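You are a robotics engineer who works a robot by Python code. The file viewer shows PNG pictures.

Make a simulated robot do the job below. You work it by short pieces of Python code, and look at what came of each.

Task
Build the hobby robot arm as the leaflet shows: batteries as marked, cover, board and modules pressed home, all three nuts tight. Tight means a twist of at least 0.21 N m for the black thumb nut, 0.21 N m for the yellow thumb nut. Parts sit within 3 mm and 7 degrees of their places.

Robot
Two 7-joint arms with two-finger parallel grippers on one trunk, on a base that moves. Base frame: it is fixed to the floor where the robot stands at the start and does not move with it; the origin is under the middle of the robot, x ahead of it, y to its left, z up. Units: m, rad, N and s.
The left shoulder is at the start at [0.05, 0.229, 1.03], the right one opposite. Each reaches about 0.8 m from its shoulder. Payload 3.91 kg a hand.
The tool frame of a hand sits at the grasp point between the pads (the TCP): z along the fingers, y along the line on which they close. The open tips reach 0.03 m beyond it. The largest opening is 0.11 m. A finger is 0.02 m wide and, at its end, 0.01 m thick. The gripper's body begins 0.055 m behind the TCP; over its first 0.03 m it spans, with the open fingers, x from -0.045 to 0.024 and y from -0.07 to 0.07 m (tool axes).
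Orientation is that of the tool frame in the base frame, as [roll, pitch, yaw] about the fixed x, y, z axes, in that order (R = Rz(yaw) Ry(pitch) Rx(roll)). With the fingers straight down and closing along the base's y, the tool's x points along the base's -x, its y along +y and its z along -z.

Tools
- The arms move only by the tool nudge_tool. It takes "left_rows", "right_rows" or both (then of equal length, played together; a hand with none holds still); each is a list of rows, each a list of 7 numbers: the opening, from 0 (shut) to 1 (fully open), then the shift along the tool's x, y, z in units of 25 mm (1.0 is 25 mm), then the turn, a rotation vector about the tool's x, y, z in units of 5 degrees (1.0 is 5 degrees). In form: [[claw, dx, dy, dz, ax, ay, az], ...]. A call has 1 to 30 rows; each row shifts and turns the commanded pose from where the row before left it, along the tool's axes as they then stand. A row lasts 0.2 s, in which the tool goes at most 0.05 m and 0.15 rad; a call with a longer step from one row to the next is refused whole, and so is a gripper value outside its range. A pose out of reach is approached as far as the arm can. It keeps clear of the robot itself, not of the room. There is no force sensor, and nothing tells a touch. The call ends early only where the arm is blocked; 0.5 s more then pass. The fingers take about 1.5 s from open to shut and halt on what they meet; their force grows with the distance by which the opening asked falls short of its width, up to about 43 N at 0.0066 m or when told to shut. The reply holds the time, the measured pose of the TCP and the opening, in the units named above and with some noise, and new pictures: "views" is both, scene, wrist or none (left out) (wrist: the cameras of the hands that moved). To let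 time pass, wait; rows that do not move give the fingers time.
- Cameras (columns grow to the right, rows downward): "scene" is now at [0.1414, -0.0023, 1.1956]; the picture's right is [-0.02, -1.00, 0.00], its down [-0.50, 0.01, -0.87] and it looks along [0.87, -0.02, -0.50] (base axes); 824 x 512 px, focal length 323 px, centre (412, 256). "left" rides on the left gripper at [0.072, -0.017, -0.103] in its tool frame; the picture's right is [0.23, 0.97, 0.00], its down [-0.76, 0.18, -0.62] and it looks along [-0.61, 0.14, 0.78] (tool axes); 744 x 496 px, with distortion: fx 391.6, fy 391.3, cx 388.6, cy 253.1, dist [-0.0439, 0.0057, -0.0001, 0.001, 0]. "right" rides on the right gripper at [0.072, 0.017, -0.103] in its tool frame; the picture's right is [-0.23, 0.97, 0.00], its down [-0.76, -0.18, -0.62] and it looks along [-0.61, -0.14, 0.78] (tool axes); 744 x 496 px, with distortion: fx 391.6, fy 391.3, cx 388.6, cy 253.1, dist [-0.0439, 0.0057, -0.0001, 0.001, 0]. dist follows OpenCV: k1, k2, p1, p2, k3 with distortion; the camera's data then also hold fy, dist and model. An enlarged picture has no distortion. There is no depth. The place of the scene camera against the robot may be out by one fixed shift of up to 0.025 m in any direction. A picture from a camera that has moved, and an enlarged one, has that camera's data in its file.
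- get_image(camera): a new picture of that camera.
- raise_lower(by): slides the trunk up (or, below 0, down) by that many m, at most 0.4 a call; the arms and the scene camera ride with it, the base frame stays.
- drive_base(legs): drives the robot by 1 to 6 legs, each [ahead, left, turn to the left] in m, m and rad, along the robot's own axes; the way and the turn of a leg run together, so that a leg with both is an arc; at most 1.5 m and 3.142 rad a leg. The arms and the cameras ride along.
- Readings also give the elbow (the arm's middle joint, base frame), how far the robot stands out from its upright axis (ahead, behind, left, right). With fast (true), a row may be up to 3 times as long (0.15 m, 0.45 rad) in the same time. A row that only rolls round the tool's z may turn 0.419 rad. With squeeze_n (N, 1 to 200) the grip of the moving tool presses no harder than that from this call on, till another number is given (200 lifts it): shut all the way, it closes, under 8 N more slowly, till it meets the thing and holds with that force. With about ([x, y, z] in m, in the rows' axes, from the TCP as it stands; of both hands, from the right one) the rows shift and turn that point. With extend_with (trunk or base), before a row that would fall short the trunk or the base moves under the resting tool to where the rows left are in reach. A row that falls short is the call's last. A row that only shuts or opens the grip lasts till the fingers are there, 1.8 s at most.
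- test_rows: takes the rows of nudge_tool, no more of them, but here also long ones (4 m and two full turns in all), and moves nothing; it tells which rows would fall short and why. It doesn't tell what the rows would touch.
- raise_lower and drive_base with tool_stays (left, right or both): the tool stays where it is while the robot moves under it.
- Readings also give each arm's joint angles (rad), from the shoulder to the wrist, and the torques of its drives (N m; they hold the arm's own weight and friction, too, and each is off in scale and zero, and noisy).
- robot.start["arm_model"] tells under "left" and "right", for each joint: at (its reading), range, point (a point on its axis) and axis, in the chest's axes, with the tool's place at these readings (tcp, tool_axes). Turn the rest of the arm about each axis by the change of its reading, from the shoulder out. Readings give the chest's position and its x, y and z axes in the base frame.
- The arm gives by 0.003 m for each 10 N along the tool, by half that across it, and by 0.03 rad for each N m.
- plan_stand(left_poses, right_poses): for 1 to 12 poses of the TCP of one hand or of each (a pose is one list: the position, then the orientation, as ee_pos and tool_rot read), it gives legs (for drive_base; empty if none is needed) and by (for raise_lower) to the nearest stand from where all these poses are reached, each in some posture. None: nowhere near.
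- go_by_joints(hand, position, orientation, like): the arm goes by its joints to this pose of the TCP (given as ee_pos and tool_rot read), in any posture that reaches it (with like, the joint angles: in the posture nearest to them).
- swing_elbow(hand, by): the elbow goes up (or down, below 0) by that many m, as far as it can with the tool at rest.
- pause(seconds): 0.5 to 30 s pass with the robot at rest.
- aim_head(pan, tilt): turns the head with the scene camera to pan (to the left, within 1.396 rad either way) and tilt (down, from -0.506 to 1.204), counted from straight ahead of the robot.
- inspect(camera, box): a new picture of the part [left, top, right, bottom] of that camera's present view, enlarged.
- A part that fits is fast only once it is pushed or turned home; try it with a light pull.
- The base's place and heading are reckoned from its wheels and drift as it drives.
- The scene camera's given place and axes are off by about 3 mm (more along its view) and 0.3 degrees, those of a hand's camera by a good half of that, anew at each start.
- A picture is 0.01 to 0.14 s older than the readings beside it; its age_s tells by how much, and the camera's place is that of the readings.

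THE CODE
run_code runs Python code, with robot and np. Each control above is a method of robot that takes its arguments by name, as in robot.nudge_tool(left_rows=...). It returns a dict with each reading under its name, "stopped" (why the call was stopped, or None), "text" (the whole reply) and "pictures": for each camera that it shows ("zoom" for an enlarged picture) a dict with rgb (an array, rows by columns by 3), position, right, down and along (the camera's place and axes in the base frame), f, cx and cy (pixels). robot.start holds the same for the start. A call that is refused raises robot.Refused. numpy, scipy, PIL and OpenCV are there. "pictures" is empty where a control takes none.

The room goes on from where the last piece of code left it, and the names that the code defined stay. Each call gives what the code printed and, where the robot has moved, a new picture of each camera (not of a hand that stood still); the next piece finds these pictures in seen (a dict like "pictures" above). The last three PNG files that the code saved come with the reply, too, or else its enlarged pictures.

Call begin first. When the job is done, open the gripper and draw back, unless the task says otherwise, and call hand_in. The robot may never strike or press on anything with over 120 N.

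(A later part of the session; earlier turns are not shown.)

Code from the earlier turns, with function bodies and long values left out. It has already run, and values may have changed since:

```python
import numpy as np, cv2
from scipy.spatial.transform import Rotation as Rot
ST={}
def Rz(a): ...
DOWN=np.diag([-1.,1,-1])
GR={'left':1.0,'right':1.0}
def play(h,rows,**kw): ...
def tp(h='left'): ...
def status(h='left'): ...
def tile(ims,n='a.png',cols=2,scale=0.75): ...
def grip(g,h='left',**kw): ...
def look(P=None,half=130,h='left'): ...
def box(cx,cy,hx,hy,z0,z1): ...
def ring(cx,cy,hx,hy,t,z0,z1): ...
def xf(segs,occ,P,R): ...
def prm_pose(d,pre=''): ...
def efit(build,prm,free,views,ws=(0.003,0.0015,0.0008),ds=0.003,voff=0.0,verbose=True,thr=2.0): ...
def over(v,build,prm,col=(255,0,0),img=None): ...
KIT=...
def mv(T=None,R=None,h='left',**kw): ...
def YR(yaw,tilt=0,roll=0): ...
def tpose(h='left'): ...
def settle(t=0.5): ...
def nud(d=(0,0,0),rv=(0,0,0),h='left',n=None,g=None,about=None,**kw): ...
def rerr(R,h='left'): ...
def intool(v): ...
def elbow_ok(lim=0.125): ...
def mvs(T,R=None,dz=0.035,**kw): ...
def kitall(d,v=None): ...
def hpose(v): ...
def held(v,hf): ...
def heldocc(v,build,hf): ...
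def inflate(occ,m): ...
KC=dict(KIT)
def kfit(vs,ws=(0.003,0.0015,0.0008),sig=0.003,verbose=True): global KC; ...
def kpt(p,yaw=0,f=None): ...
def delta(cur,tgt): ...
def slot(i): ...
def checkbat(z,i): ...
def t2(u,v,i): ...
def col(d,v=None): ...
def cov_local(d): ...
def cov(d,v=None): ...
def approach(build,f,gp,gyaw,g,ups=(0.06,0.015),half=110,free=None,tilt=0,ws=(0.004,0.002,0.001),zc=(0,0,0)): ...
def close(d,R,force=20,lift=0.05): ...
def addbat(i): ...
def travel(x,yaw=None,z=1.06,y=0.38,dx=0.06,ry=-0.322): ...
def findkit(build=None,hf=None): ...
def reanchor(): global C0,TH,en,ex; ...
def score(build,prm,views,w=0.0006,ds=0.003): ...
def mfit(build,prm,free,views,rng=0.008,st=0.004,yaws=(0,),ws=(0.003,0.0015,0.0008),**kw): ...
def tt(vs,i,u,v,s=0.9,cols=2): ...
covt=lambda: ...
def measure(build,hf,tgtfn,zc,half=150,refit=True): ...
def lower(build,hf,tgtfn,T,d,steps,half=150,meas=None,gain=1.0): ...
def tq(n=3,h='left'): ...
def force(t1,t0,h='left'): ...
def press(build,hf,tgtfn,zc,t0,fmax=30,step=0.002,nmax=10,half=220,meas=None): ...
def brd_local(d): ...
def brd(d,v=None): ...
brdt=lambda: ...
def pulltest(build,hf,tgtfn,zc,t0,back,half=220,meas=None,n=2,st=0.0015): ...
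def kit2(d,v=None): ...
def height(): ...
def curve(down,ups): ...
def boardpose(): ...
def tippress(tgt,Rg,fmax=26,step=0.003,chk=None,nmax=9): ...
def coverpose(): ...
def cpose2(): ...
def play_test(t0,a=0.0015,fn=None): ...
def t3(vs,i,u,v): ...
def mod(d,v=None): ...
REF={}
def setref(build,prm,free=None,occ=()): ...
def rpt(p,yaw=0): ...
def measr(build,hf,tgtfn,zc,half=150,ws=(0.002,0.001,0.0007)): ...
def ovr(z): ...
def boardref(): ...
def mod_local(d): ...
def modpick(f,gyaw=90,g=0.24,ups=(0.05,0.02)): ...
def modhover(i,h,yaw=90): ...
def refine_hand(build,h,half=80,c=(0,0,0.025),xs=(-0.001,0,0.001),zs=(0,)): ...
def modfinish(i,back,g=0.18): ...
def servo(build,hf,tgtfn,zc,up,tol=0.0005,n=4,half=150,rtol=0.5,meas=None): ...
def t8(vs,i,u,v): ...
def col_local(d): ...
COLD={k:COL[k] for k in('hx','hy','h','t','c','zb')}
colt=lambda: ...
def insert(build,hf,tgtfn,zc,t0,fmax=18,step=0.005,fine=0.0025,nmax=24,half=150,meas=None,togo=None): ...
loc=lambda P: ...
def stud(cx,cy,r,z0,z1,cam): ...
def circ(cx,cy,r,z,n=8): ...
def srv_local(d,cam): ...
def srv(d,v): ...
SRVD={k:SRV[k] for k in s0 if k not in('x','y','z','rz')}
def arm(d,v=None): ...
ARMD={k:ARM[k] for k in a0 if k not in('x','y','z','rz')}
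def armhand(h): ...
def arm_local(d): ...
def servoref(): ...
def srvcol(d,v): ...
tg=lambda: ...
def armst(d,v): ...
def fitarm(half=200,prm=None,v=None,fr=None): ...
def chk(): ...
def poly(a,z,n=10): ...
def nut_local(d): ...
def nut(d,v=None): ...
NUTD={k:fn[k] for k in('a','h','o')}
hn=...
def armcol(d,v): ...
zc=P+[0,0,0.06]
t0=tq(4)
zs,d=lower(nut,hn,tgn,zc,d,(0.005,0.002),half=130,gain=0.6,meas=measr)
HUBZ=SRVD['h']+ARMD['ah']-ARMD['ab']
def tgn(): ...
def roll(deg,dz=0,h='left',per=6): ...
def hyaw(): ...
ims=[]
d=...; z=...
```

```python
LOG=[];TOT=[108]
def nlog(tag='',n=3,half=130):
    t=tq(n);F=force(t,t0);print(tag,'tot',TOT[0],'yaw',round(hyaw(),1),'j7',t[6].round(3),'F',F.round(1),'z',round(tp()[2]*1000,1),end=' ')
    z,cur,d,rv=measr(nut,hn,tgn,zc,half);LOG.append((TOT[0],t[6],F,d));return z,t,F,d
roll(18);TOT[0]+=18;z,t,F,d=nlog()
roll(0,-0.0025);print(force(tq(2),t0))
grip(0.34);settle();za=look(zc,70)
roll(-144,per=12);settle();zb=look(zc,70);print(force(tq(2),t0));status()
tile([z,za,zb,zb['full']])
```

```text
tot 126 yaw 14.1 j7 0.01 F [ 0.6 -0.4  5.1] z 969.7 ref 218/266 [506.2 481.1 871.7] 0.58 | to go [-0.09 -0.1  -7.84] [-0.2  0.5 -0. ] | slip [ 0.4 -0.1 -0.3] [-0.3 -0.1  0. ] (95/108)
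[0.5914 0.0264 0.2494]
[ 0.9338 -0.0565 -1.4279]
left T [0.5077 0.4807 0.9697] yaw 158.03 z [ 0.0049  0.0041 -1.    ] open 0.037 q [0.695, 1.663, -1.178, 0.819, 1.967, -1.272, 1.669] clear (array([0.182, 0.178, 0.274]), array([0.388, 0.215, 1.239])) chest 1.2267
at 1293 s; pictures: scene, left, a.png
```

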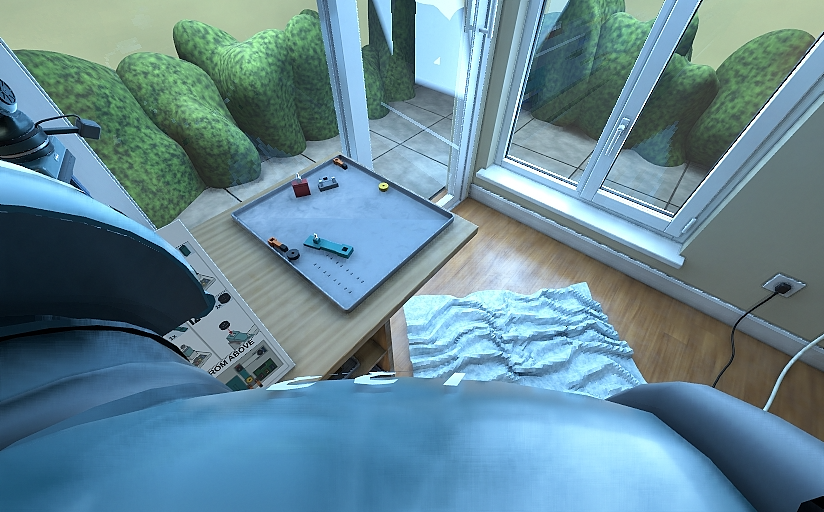

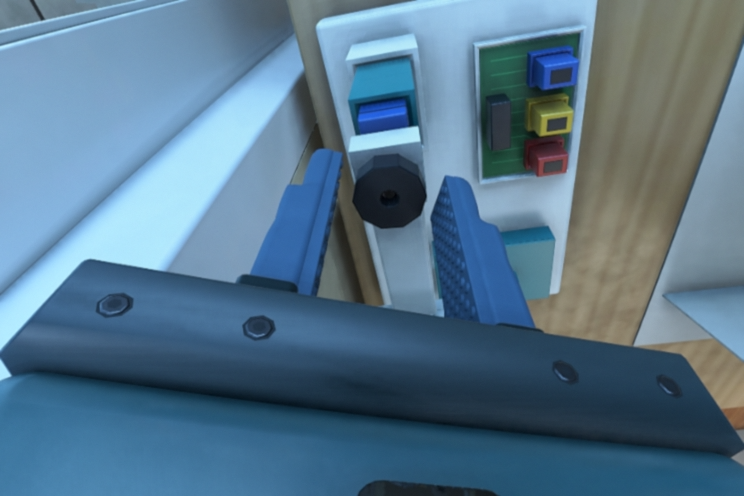

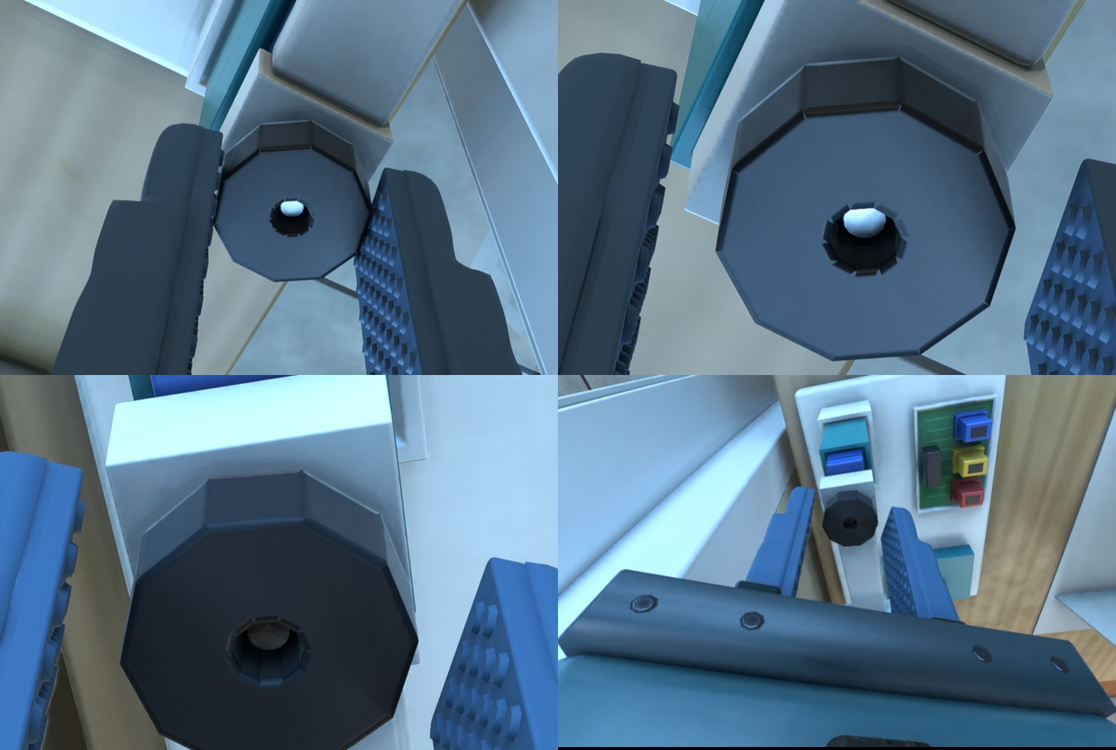

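```python
def nutfit(prm=None,fr=None):
    P,R=tpose();vi=intool(look(P+R@np.array((0,0,0.028)),70))
    f=efit(nut,prm or hn,fr or dict(x=0.0015,y=0.0015,z=0.001,rz=0.05),[vi],ws=(0.002,0.001,0.0005),ds=0.0012);return f,vi
g,vi=nutfit()
R=tpose()[1]@DOWN;e=R@np.array([g['x']-0.0001,g['y'],0]);print(e)
if np.linalg.norm(e)>0.0004: nud(e*0.8)
grip(0.0,squeeze_n=25);settle();print(ST['left_opening'])
hn,vi=nutfit(fr=dict(x=0.001,y=0.0003,z=0.0005,rz=0.02))
nlog('grip')
roll(0,0.003);nlog('push')
for i in range(4):
    roll(36);TOT[0]+=36;z,t,F,d=nlog()
tile([over(vi,nut,hn),ovr(z),look(zc,70),z['full']])
```

```text
fit 116/121 med 0.11 | x=1.47(0.27) y=0.50(0.09) z=-33.30(0.48) rz=-88.92(0.77)
[-0.0015  0.     -0.    ]
0.0268
fit 79/84 med 0.09 | x=-0.15(0.22) y=0.04(0.11) z=-33.30(0.39) rz=-89.32(0.75)
grip tot 126 yaw 157.9 j7 0.053 F [ 1.1  0.  -1.4] z 970.2 ref 394/483 [506.6 480.9 872.9] 0.99 | to go [ 1.15  0.05 -7.73] [-0.3  0.3  0. ] | slip [-0.1 -0.1 -0.1] [ 0.1 -0.   0. ] (85/108)
push tot 126 yaw 158.0 j7 0.02 F [ 2.1 -0.3  3.1] z 970.0 ref 432/515 [506.5 480.7 873.2] 1.19 | to go [ 1.19  0.05 -7.22] [-0.3  0.2  0. ] | slip [-0.1 -0.1 -0.1] [ 0.1 -0.   0. ] (89/108)
 tot 162 yaw 121.9 j7 -0.007 F [1.5 0.2 3.1] z 969.8 ref 464/569 [506.9 480.4 873.2] 0.48 | to go [ 1.12 -0.31 -7.07] [-0.1  0.5 -0. ] | slip [-0.1 -0.1 -0.1] [ 0.1 -0.   0. ] (92/108)
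 tot 198 yaw 86.1 j7 0.0 F [1.8 0.6 4.5] z 969.8 ref 535/627 [507.  480.8 872.8] 0.46 | to go [ 0.5  -0.67 -6.94] [-0.1  0.1 -0. ] | slip [ 0.1 -0.3 -0.2] [-0.   0.1  0. ] (91/104)
 tot 234 yaw 50.2 j7 0.023 F [1.8 0.7 3.8] z 969.7 ref 394/495 [505.8 480.6 872.2] 0.47 | to go [-0.12 -0.62 -7.34] [-0.1  0.1 -0. ] | slip [ 0.3 -0.1 -0.2] [-0.3 -0.   0. ] (93/108)
 tot 270 yaw 14.0 j7 0.007 F [2.5 0.1 2.7] z 969.7 ref 209/264 [505.4 480.2 872.5] 0.63 | to go [-0.18 -0.46 -7.42] [-0.1  0.5 -0. ] | slip [ 0.3 -0.1 -0.2] [-0.3 -0.1  0.1] (93/108)
at 1311 s; pictures: scene, left, a.png
```

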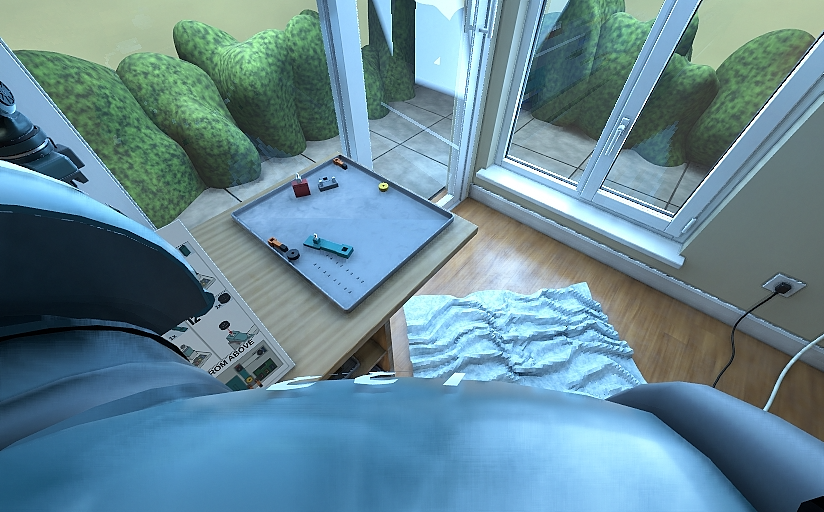

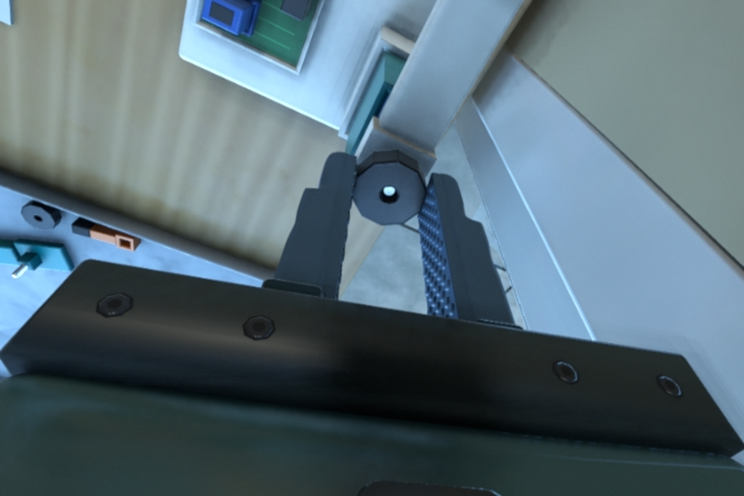

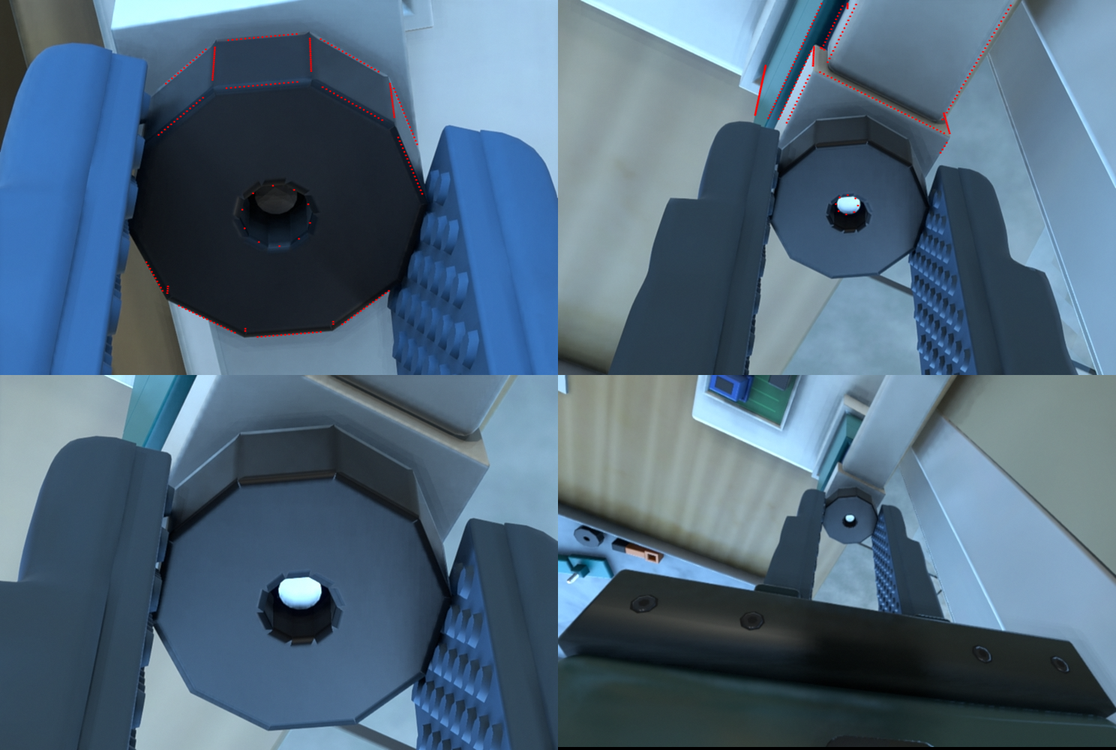

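```python
def regrip(sq=18,back=144,push=0.002,verbose=True):
    """relieve the push, open, turn back, centre on the nut, close"""
    global hn
    F=force(tq(2),t0);nud((np.clip(F[0]/2.3,-1.5,1.5)*0.001*(abs(F[0])>1.5),np.clip(F[1]/2.3,-1.5,1.5)*0.001*(abs(F[1])>1.5),np.clip(F[2]/2.3,0,3)*0.001))
    grip(0.34);roll(-back,per=16);settle()
    g,vi=nutfit(dict(hn,x=0.0002,y=0.0001,rz=-np.pi/2),dict(x=0.0015,y=0.0015,z=0.001,rz=0.15))
    R=tpose()[1]@DOWN;e=R@np.array([g['x']-0.0002,g['y'],0]);e[2]=0
    e[:2]*=0.5*(np.linalg.norm(e)>0.0008)
    e[2]=np.clip(g['z']+0.0333,-0.0015,0.0015)
    dr=np.degrees(g['rz'])+90
    nud(e,(0,0,dr if abs(dr)>2 else 0))
    grip(0.0,squeeze_n=sq);settle();w=ST['left_opening']
    hn,vi=nutfit(dict(hn,x=0.0002,y=0,z=-0.0333,rz=-np.pi/2),dict(x=0.001,y=0.0003,z=0.0007,rz=0.03))
    F=force(tq(2),t0);roll(0,np.clip((3.0-F[2])/2.3,0,3)*0.001);print('opening',w,'F',F.round(1))
def stroke(total=144,step=36,pitch=0.001,tmax=0.12):
    for i in range(int(round(total/step))):
        roll(step,pitch*step/360,per=9);TOT[0]+=step;t=tq(2);print('[%d %.2f %s]'%(TOT[0],t[6]-t0[6],force(t,t0).round(1)),end=' ')
        if abs(t[6]-t0[6])>tmax: print('TORQUE');return False
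    print();return True
ims=[]
for k in range(3):
    regrip();ok=stroke();z,t,F,d=nlog(n=1);ims.append(look(zc,70))
    if not ok: break
tile(ims+[z['full']])
```

```text
fit 116/121 med 0.09 | x=1.17(0.26) y=0.13(0.09) z=-32.17(0.47) rz=-88.70(0.80)
fit 76/79 med 0.08 | x=0.45(0.27) y=0.06(0.12) z=-33.07(0.48) rz=-89.44(0.88)
opening 0.0257 F [ 1.3  0.  -3.3]
[306 -0.03 [2.1 0.5 1.9]] [342 0.00 [ 1.4  0.1 -0. ]] [378 -0.01 [ 1.6 -0.   0.8]] [414 -0.01 [ 1.5 -0.1  0.7]] 
 tot 414 yaw 14.5 j7 0.03 F [1.4 0.2 0. ] z 968.2 ref 207/264 [506.  480.8 873. ] 0.57 | to go [-0.99 -0.58 -5.89] [0.  0.6 0.1] | slip [ 0.3 -0.1 -0.2] [-0.3 -0.   0. ] (88/102)
fit 112/121 med 0.08 | x=1.38(0.26) y=0.12(0.09) z=-31.56(0.48) rz=-88.61(0.86)
fit 70/77 med 0.08 | x=1.40(0.27) y=0.09(0.13) z=-32.61(0.49) rz=-89.35(0.90)
opening 0.0253 F [ 2.1  0.1 -4. ]
[450 0.05 [ 2.2 -0.3  0.1]] [486 -0.01 [ 1.2 -0.4 -0. ]] [522 -0.02 [1.5 0.3 0.4]] [558 -0.02 [ 1.8  0.4 -0.1]] 
 tot 558 yaw 14.2 j7 -0.01 F [1.5 0.5 0.9] z 968.5 ref 205/256 [506.1 481.2 872.4] 0.54 | to go [-0.81 -0.55 -6.  ] [0.1 0.3 0. ] | slip [-0.  -0.1 -0.1] [-0.2 -0.   0.1] (80/90)
fit 116/121 med 0.09 | x=1.74(0.27) y=0.55(0.09) z=-30.74(0.48) rz=-86.22(0.83)
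fit 77/84 med 0.09 | x=0.90(0.26) y=0.13(0.12) z=-32.49(0.47) rz=-90.10(0.90)
opening 0.0268 F [ 2.   0.4 -4. ]
[594 -0.02 [ 2.8 -0.   1.1]] [630 0.02 [ 3.1 -0.1  1.3]] [666 0.02 [ 2.6 -0.2  0.7]] [702 -0.01 [ 2.8  0.1 -0.2]] 
 tot 702 yaw 17.8 j7 0.02 F [ 2.8 -0.   0.5] z 966.4 ref 212/260 [505.3 480.5 872.1] 0.56 | to go [-0.7  -0.73 -5.41] [-0.1  0.4 -0. ] | slip [ 0.2 -0.2 -0.1] [-0.3  0.   0.1] (73/84)
at 1363 s; pictures: scene, left, a.png
```

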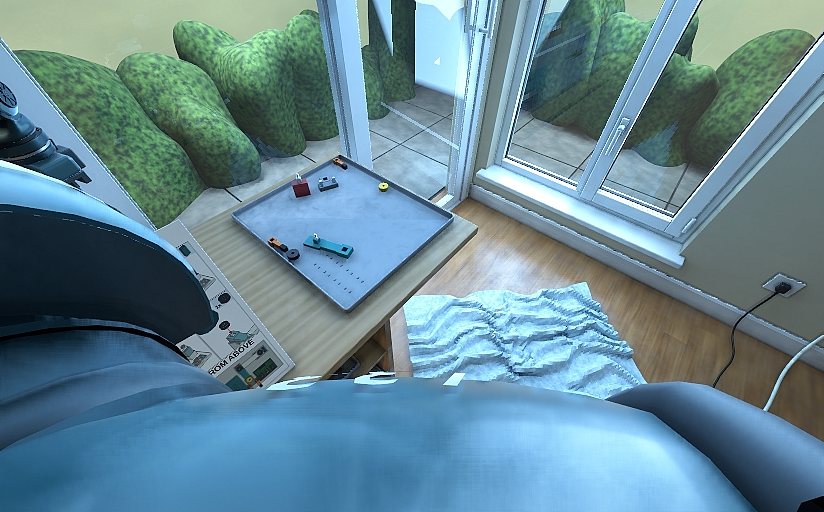

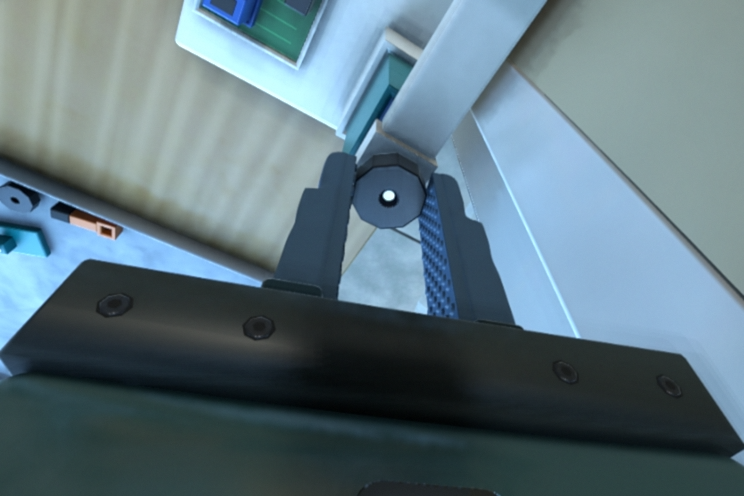

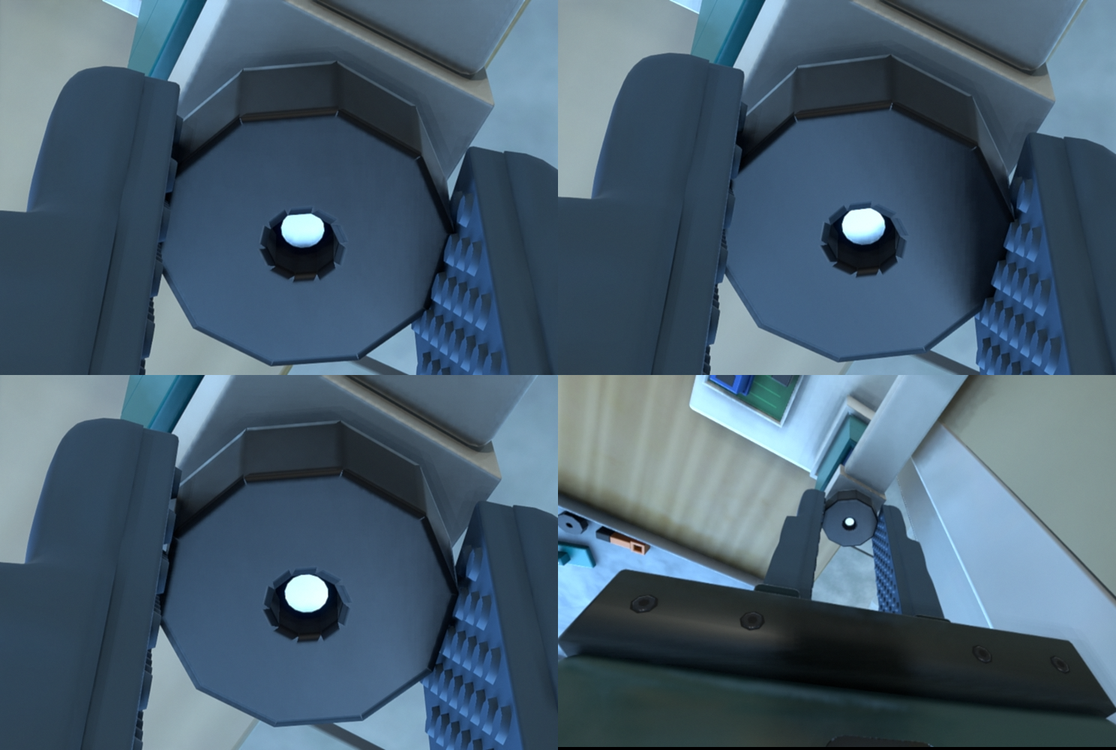

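```python
def regrip(sq=18,back=144,y1=158):
    """open, turn back, centre on the nut, close"""
    global hn
    grip(0.34);y=hyaw();back=36*np.floor((y1+6-y)/36);roll(-back,per=16);settle()
    for i in range(2):
        P,R=tpose();vi=intool(look(P+R@np.array((0,0,0.028)),70))
        g=efit(nut,dict(hn,x=0.0005,y=0.0001,z=-0.0330,rz=-np.pi/2),dict(x=0.0015,y=0.0015,z=0.001,rz=0.15),[vi],ws=(0.002,0.001,0.0005),ds=0.0012,verbose=False)
        e=R@DOWN@np.array([g['x']-0.0003,g['y'],0]);e[2]=np.clip(g['z']+0.0331,-0.002,0.002);dr=np.degrees(g['rz'])+90
        print('free',(prm_pose(g)[0]*1000).round(1),round(dr,1),g['_in'],end=' ')
        if np.linalg.norm(e[:2])<0.0008 and abs(e[2])<0.0008 and abs(dr)<2.5: break
        nud(e*0.8,(0,0,dr if abs(dr)>1.5 else 0));settle()
    grip(0.0,squeeze_n=sq);settle();w=ST['left_opening']
    P,R=tpose();vi=intool(look(P+R@np.array((0,0,0.028)),70))
    hn=efit(nut,dict(hn,x=0.0003,y=0,z=-0.0332,rz=-np.pi/2),dict(x=0.001,y=0.0003,z=0.0007,rz=0.03),[vi],ws=(0.002,0.001,0.0005),ds=0.0012,verbose=False)
    print('held',(prm_pose(hn)[0]*1000).round(1),'opening',w,'yaw',round(hyaw(),1))
ims=[]
for k in range(4):
    regrip();ok=stroke(pitch=0.0013);z,t,F,d=nlog(n=1);ims.append(look(zc,70))
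    if not ok: break
tile(ims)
```

```text
free [  1.2  -0.  -30.2] 0.9 110 free [  0.3   0.3 -31.5] 1.2 114 held [  0.1   0.1 -32.8] opening 0.0272 yaw 161.6
[738 0.03 [ 2.2  0.1 -4.2]] [774 -0.01 [ 2.9  0.8 -4.7]] [810 0.06 [ 3.  -0.5 -3.4]] [846 0.00 [ 2.4  0.3 -3.8]] 
 tot 846 yaw 17.8 j7 0.02 F [ 3.   0.3 -3.4] z 966.3 ref 203/260 [505.5 480.8 871.9] 0.9 | to go [-0.15 -0.62 -5.9 ] [0.2 0.5 0. ] | slip [0.1 0.  0. ] [-0.2 -0.1  0. ] (92/110)
free [  0.3  -0.1 -32.5] 1.8 115 held [  0.4   0.1 -32.8] opening 0.0269 yaw 161.7
[882 0.05 [ 2.   0.1 -4.9]] [918 0.04 [ 2.4  0.4 -4.6]] [954 0.06 [ 2.6  0.4 -4.6]] [990 0.02 [ 2.1  0.3 -3.7]] 
 tot 990 yaw 17.9 j7 0.06 F [ 2.   0.1 -5.3] z 965.8 ref 195/254 [505.2 480.6 872. ] 0.85 | to go [-0.34 -1.01 -5.04] [0.1 0.4 0. ] | slip [ 0.1  0.  -0.1] [-0.2 -0.1  0.1] (78/92)
free [ -0.5   0.1 -32.8] 1.5 116 held [ -0.4   0.1 -33. ] opening 0.0259 yaw 161.9
[1026 0.08 [ 2.2  0.6 -5.2]] [1062 0.02 [ 2.4  0.3 -4.4]] [1098 0.04 [ 2.   0.4 -4.3]] [1134 0.01 [ 2.8  0.1 -4.1]] 
 tot 1134 yaw 17.7 j7 -0.01 F [ 2.5  0.3 -4.2] z 966.7 ref 200/267 [506.1 480.4 872.5] 0.7 | to go [-0.26 -0.74 -5.25] [ 0.1  0.4 -0. ] | slip [ 0.1 -0.   0. ] [-0.2 -0.   0.1] (82/102)
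free [ -0.1   0.2 -33.2] 1.5 119 held [ -0.1   0.  -33.3] opening 0.0256 yaw 161.7
[1170 0.03 [ 2.2  0.4 -5.3]] [1206 0.04 [ 3.5  0.7 -4.5]] [1242 0.04 [ 5.1  0.1 -4.2]] [1278 0.01 [ 3.7 -0.4 -4.3]] 
 tot 1278 yaw 17.7 j7 0.0 F [ 3.6 -0.2 -4.2] z 966.9 ref 192/265 [506.1 479.8 872.1] 0.43 | to go [-0.04 -0.29 -5.  ] [-0.1  0.5 -0. ] | slip [ 0.3 -0.1 -0.1] [-0.2 -0.   0.1] (69/84)
at 1422 s; pictures: scene, a.png
```

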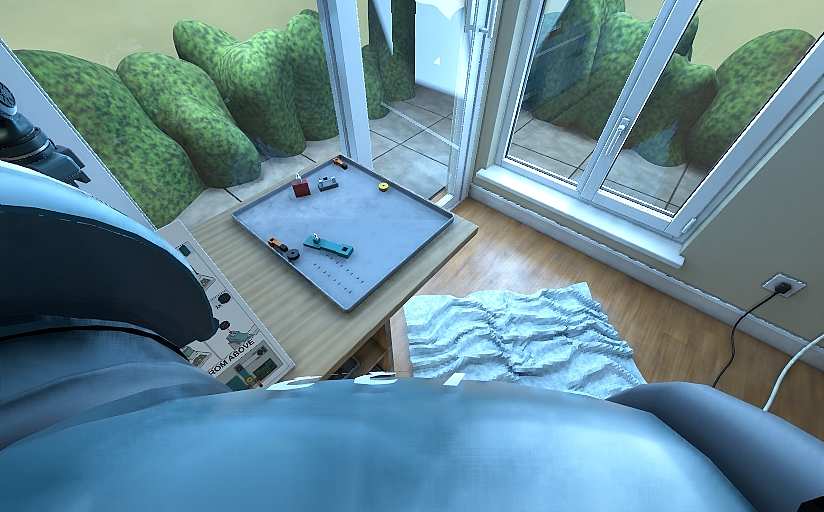

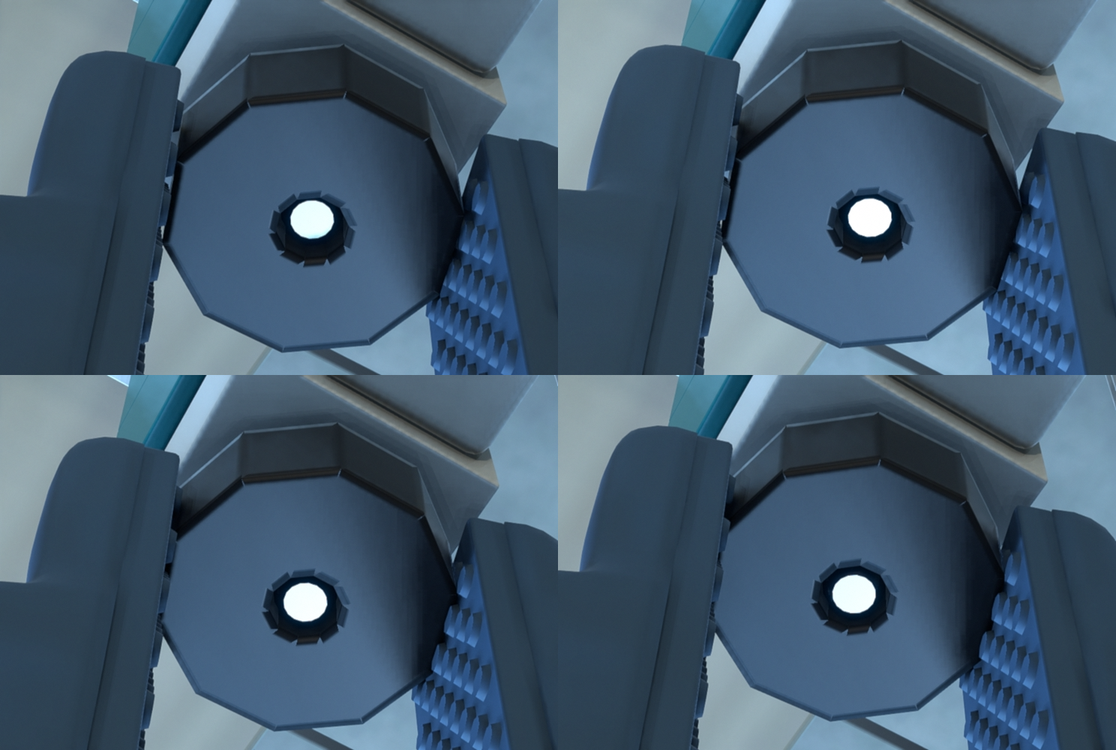

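```python
def cycle(n,sq=18,step=36,tmax=0.12,push=0.0022):
    ims=[];ok=True
    for k in range(n):
        regrip(sq);roll(0,push);ok=stroke(pitch=0.001,step=step,tmax=tmax);z,t,F,d=nlog(n=1);ims.append(look(zc,90))
        if not ok: break
        roll(0,-push*0.8)
    return ok,ims
ok,ims=cycle(5)
tile(ims[-4:])
```

```text
free [ -1.4  -0.8 -33.5] 4.6 115 free [  0.4   0.3 -33.1] -0.3 116 held [  1.3   0.  -33. ] opening 0.0269 yaw 166.5
[1314 0.01 [ 2.9 -0.2 -1.9]] [1350 -0.01 [ 1.1 -0.9 -1.4]] [1386 -0.02 [ 1.8 -0.5 -1.9]] [1422 0.03 [ 2.3  1.  -3.1]] 
 tot 1422 yaw 22.4 j7 -0.04 F [ 2.6  0.8 -2.8] z 965.2 ref 206/282 [506.  480.6 872.4] 0.65 | to go [-1.68 -1.07 -3.5 ] [-0.1  0.4  0. ] | slip [-0.7  0.1 -0. ] [-0. -0.  0.] (62/84)
free [  0.4   0.4 -32.5] 5.5 98 free [  0.6   0.5 -32.8] 8.4 118 held [  0.3  -0.  -33.5] opening 0.027 yaw 144.4
[1458 -0.06 [ 3.1 -0.3 -2.1]] [1494 0.04 [ 2.7  0.9 -2.5]] [1530 -0.11 [ 2.4  0.4 -2.4]] [1566 -0.15 [ 1.8  1.  -2.5]] TORQUE
 tot 1566 yaw 0.7 j7 -0.09 F [ 2.1  0.9 -2.1] z 964.9 ref 153/275 [505.8 481.  872.4] 1.4 | to go [ 0.12  0.48 -2.91] [-0.   0.1  0. ] | slip [1.4 0.2 0.3] [-0.3 -0.1 -0.1] (72/80)
at 1455 s; pictures: scene, left, a.png
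```

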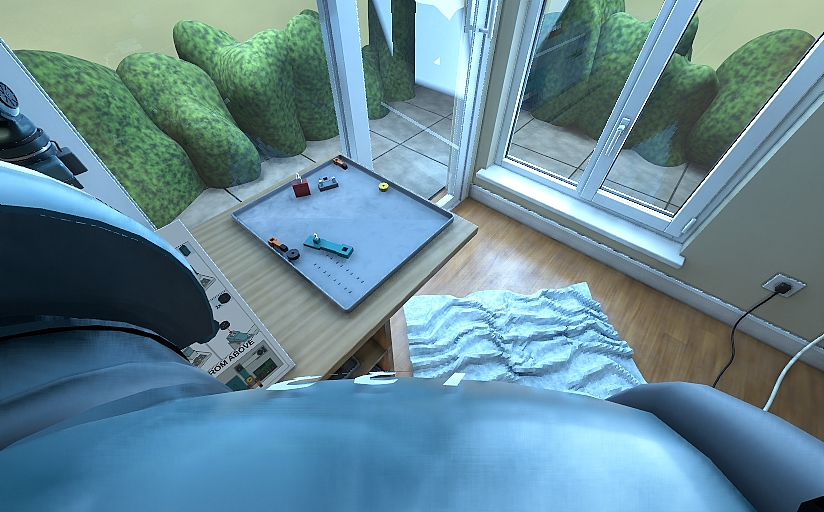

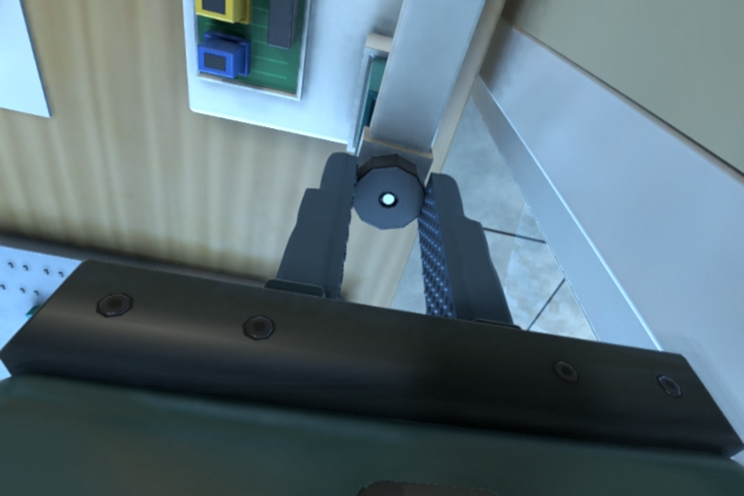

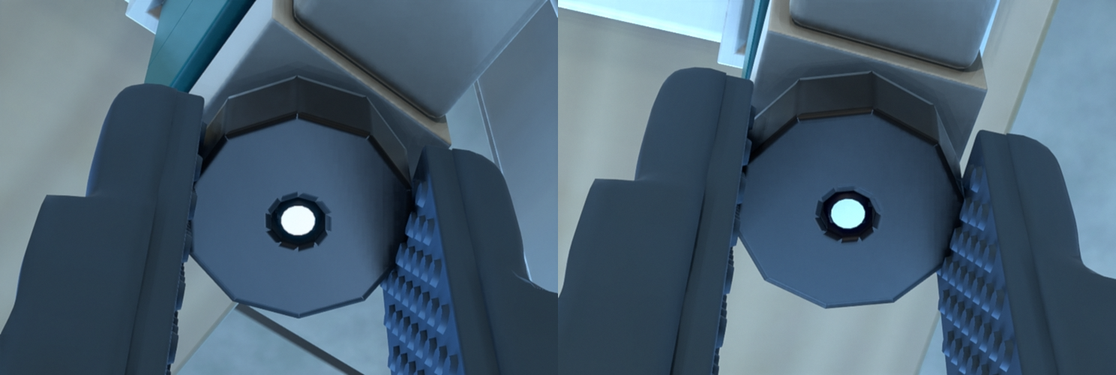

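```python
print(tq(4)-t0)
grip(0.34);print(tq(4)-t0);roll(-90,per=16);settle();P0=tp()
za=look(zc,90);zA=measr(None,None,None,zc,170);print({k:REF['prm'][k] for k in('az','ary','ax','ay','arz')})
nud((0,-0.035,0.012),n=2);settle();zb=look(zc,90);zB=measr(None,None,None,zc,170);print({k:REF['prm'][k] for k in('az','ary','ax','ay','arz')})
v=findkit()
tile([za,zb,ovr(zB),over(v,kitall,KC)])
```

```text
[-0.405   2.0925 -0.9425 -0.0325  0.05   -0.11   -0.065 ]
[ 0.2275  3.6475 -0.505  -0.2425 -0.03   -0.0225  0.045 ]
ref 424/812 [507.6 481.1 873.1] 1.23
{'az': np.float64(0.04095152865307531), 'ary': np.float64(0.03854556537076016), 'ax': np.float64(-0.0005019809419849039), 'ay': np.float64(-0.0004967385371818133), 'arz': np.float64(-0.008915596561956188)}
ref 312/630 [506.5 480.1 874.6] 0.66
{'az': np.float64(0.039932427996408), 'ary': np.float64(0.033800114390577445), 'ax': np.float64(-9.193176008537828e-06), 'ay': np.float64(-0.0011680605121710457), 'arz': np.float64(-0.012874061072910836)}
fit 176/216 med 0.15 | x=422.64(0.06) y=434.50(0.09) z=803.10(0.18) rz=0.66(0.05)
at 1463 s; pictures: scene, left, a.png
```

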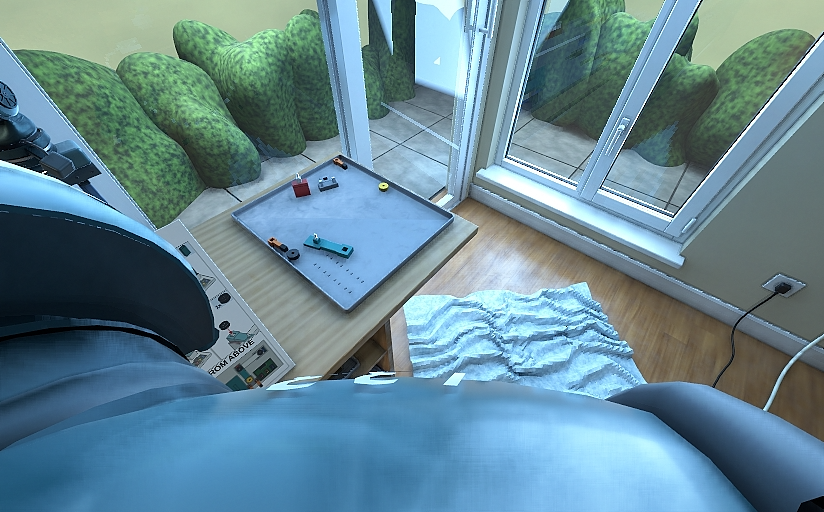

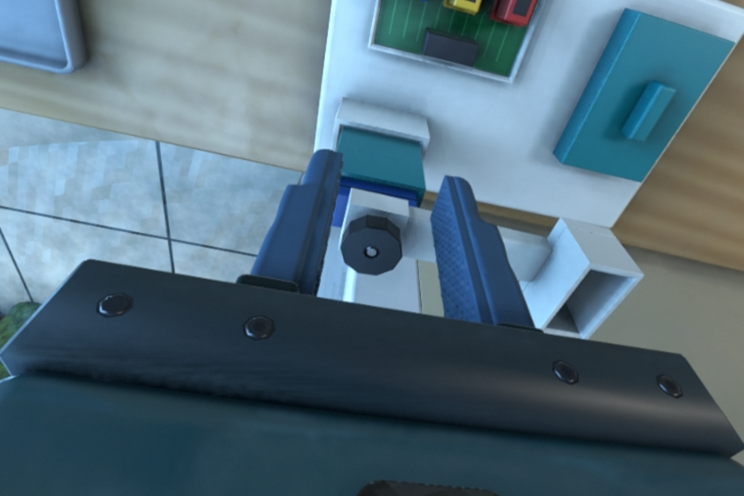

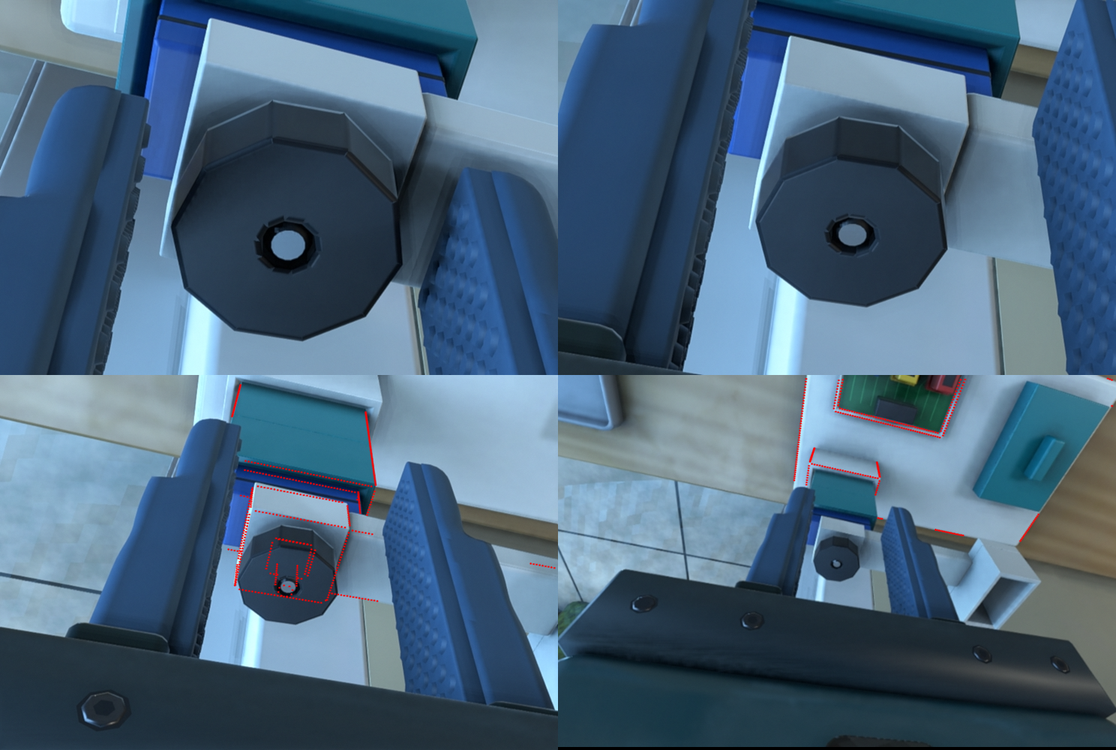

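```python
NUTD['a']=0.0134
def armnut(d,v):
    P,R=prm_pose(d);cam=R.T@(v['position']-P)
    a,b=srv_local(d,cam);c,e=xf(*col_local(COLD),np.array([0,0,d.get('cz',-0.0705)]),np.eye(3))
    s=ring(0,0,KIT['shx'],KIT['shy'],0.005,-0.07,-0.026)
    g,h=xf(*arm_local(ARMD),np.array([d.get('ax',0),d.get('ay',0),d['az']]),Rot.from_euler('xyz',[0,d['ary'],np.pi+d.get('arz',0)]).as_matrix())
    n,m=xf(*nut_local(NUTD),np.array([d['nx'],d['ny'],d['nz']]),Rz(d['nrz']))
    m=m+[box(d['nx'],d['ny'],0.006,0.006,d['nz'],d['nz']+0.008)]
    return xf(a+c+g+n,b+e+s+h+m,P,R)
best=None
for a in range(0,36,6):
    g=efit(nut,dict(NUTD,x=REF['prm']['x'],y=REF['prm']['y'],z=0.9335,rz=np.radians(a)),dict(x=0.002,y=0.002,z=0.002,rz=0.1),[za],ws=(0.002,0.001,0.0005),ds=0.0012,verbose=False)
    if best is None or g['_in']>best['_in']: best=g
print(prm_pose(best)[0],np.degrees(best['rz']),best['_in'],best['_n'])
fr=dict(x=0.002,y=0.002,z=0.001,rz=0.01,az=0.002,ary=0.02,ax=0.0003,ay=0.0003,arz=0.01,nx=0.0002,ny=0.0002,nz=0.002,nrz=0.05,cz=0.001)
fN=efit(armnut,dict(REF['prm'],ax=0,ay=0,arz=0,z=0.873,nx=0,ny=0,nz=0.0605,nrz=best['rz']-REF['prm']['rz'],cz=-0.0705),fr,[za,zb,zA,zB],ws=(0.002,0.001,0.0006),ds=0.0015,voff=0.0007)
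print('seated hub top',HUBZ,'hub top',fN['az']+ARMD['ah'])
tile([over(w,armnut,fN) for w in fN['_views']])
```

```text
[0.5069 0.4815 0.9339] 19.8982123559324 121 123
fit 1240/1402 med 0.11 | x=506.84(0.35) y=480.63(0.36) z=872.85(0.40) rz=0.41(0.18) az=39.62(0.35) ary=0.01(0.31) ax=-0.36(0.09) ay=-0.00(0.16) arz=-0.50(0.25) nx=-0.40(0.06) ny=0.16(0.15) nz=61.28(0.30) nrz=19.51(0.46) cz=-71.02(0.22)
seated hub top 0.05649181634350164 hub top 0.05775464348799145
at 1463 s; pictures: a.png
```

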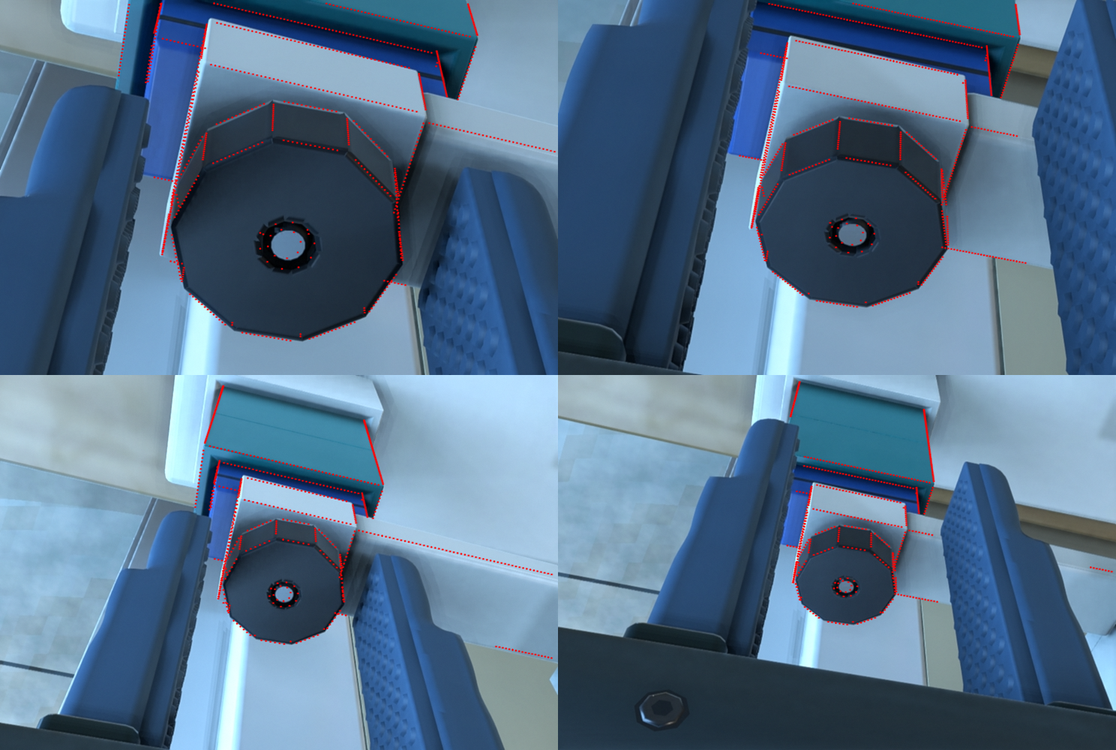

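```python
setref(armnut,{k:v for k,v in fN.items() if not k.startswith('_')},free=dict(x=0.002,y=0.002,z=0.001,rz=0.02,nrz=0.12))
NZ=-0.0302
def nutalign(y0=140):
    """open hand over the nut of the reference, on two flats"""
    p=REF['prm'];P,R=rpt((p['nx'],p['ny'],p['nz']));a=np.degrees(p['rz']+p['nrz'])+90;a=a+36*np.round((y0-a)/36)
    return P+[0,0,-NZ],a
def nutcentre():
    for i in range(3):
        settle();P,R=tpose();vi=intool(look(P+R@np.array((0,0,0.026)),70))
        g=efit(nut,dict(NUTD,x=0.0003,y=0.0001,z=NZ,rz=-np.pi/2,rx=0,ry=0),dict(x=0.0015,y=0.0015,z=0.0015,rz=0.15),[vi],ws=(0.003,0.002,0.001,0.0005),ds=0.0012,verbose=False)
        e=R@DOWN@np.array([g['x']-0.0003,g['y'],0]);e[2]=np.clip(g['z']-NZ,-0.002,0.002);dr=np.degrees(g['rz'])+90
        print('free',(prm_pose(g)[0]*1000).round(1),round(dr,1),g['_in'],end=' ')
        if (np.linalg.norm(e[:2])<0.0008 and abs(e[2])<0.001 and abs(dr)<2.5) or i==2: break
        nud(e*0.7,(0,0,dr if abs(dr)>1.5 else 0))
    print();return g,vi
P,a=nutalign(140);print(P,a)
mv(P+[0,0,0.018],YR(90));mv(P+[0,0,0.018],YR(a));mv(P,YR(a));g,vi=nutcentre()
t0=tq(5);print(t0)
grip(0.0,squeeze_n=200);settle();print(ST['left_opening'])
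def tlog():
    t1=ST['left_joint torques'][6]-t0[6];t=tq(3);z=look(zc,130);f=efit(REF['build'],REF['prm'],REF['free'],[z,z['full']],ws=(0.002,0.001,0.0007),verbose=False,ds=0.002);REF['prm'].update({k:f[k] for k in REF['free']})
    print('yaw %.1f j7 first %.2f then %.3f'%(hyaw(),t1,t[6]-t0[6]),'F',force(t,t0).round(1),'open',ST['left_opening'],'| ref',(prm_pose(f)[0]*1000).round(1),'rz %.2f nut %.1f in hand %.1f'%(np.degrees(f['rz']),np.degrees(f['nrz']),(np.degrees(f['nrz']+f['rz'])+90-hyaw()+18)%36-18),f['_in'],f['_n'])
    return z,min(t1,t[6]-t0[6]),t[6]-t0[6]
z,_,_=tlog();ims=[ovr(z)]
for i in range(8):
    roll(5);z,tp_,tm=tlog()
    if tm<-0.30: break
tile(ims+[ovr(z),look(zc,70),z['full']])
```

```text
[0.5064 0.4808 0.9643] 145.92854673198795
free [  0.1   0.1 -30.7] 1.6 116 
[ 3.192 15.498  3.528 -2.558  0.03   0.138  0.006]
0.0251
yaw 146.0 j7 first 0.05 then 0.034 F [ 0.1  0.  -0.3] open 0.0251 | ref [507.5 481.  873.3] rz 0.06 nut 20.8 in hand 0.8 401 508
yaw 141.3 j7 first -0.25 then -0.139 F [-0.1  0.1 -0.3] open 0.0249 | ref [507.  480.7 872.9] rz 0.20 nut 20.0 in hand 4.9 403 514
yaw 136.1 j7 first -0.24 then -0.129 F [-1.   0.8 -0.6] open 0.0249 | ref [507.2 481.  872.9] rz 0.04 nut 16.0 in hand 5.9 413 516
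yaw 131.1 j7 first -0.37 then -0.159 F [ 0.1  0.  -0.4] open 0.0249 | ref [507.9 481.4 873.3] rz 0.13 nut 11.0 in hand 6.0 432 562
yaw 126.1 j7 first -0.42 then -0.156 F [ 0.1 -0.2  0.3] open 0.0249 | ref [507.6 480.7 873.2] rz -0.09 nut 6.2 in hand 6.1 460 590
yaw 121.2 j7 first -0.41 then -0.209 F [-0.5  0.1 -0.1] open 0.0249 | ref [506.7 481.  873.2] rz -0.24 nut 2.0 in hand 6.6 471 637
yaw 116.1 j7 first -0.39 then -0.256 F [ 0.1 -0.  -0. ] open 0.0249 | ref [506.9 480.9 873. ] rz -0.31 nut -2.8 in hand 6.7 476 670
yaw 110.9 j7 first -0.37 then -0.243 F [ 0.2 -0.1 -0. ] open 0.0249 | ref [506.8 480.5 872.7] rz -0.05 nut -8.5 in hand 6.5 484 692
yaw 106.1 j7 first -0.45 then -0.233 F [ 0.3  0.1 -0.2] open 0.0249 | ref [506.8 480.8 873.2] rz 0.09 nut -13.5 in hand 6.5 492 737
at 1489 s; pictures: scene, left, a.png
```

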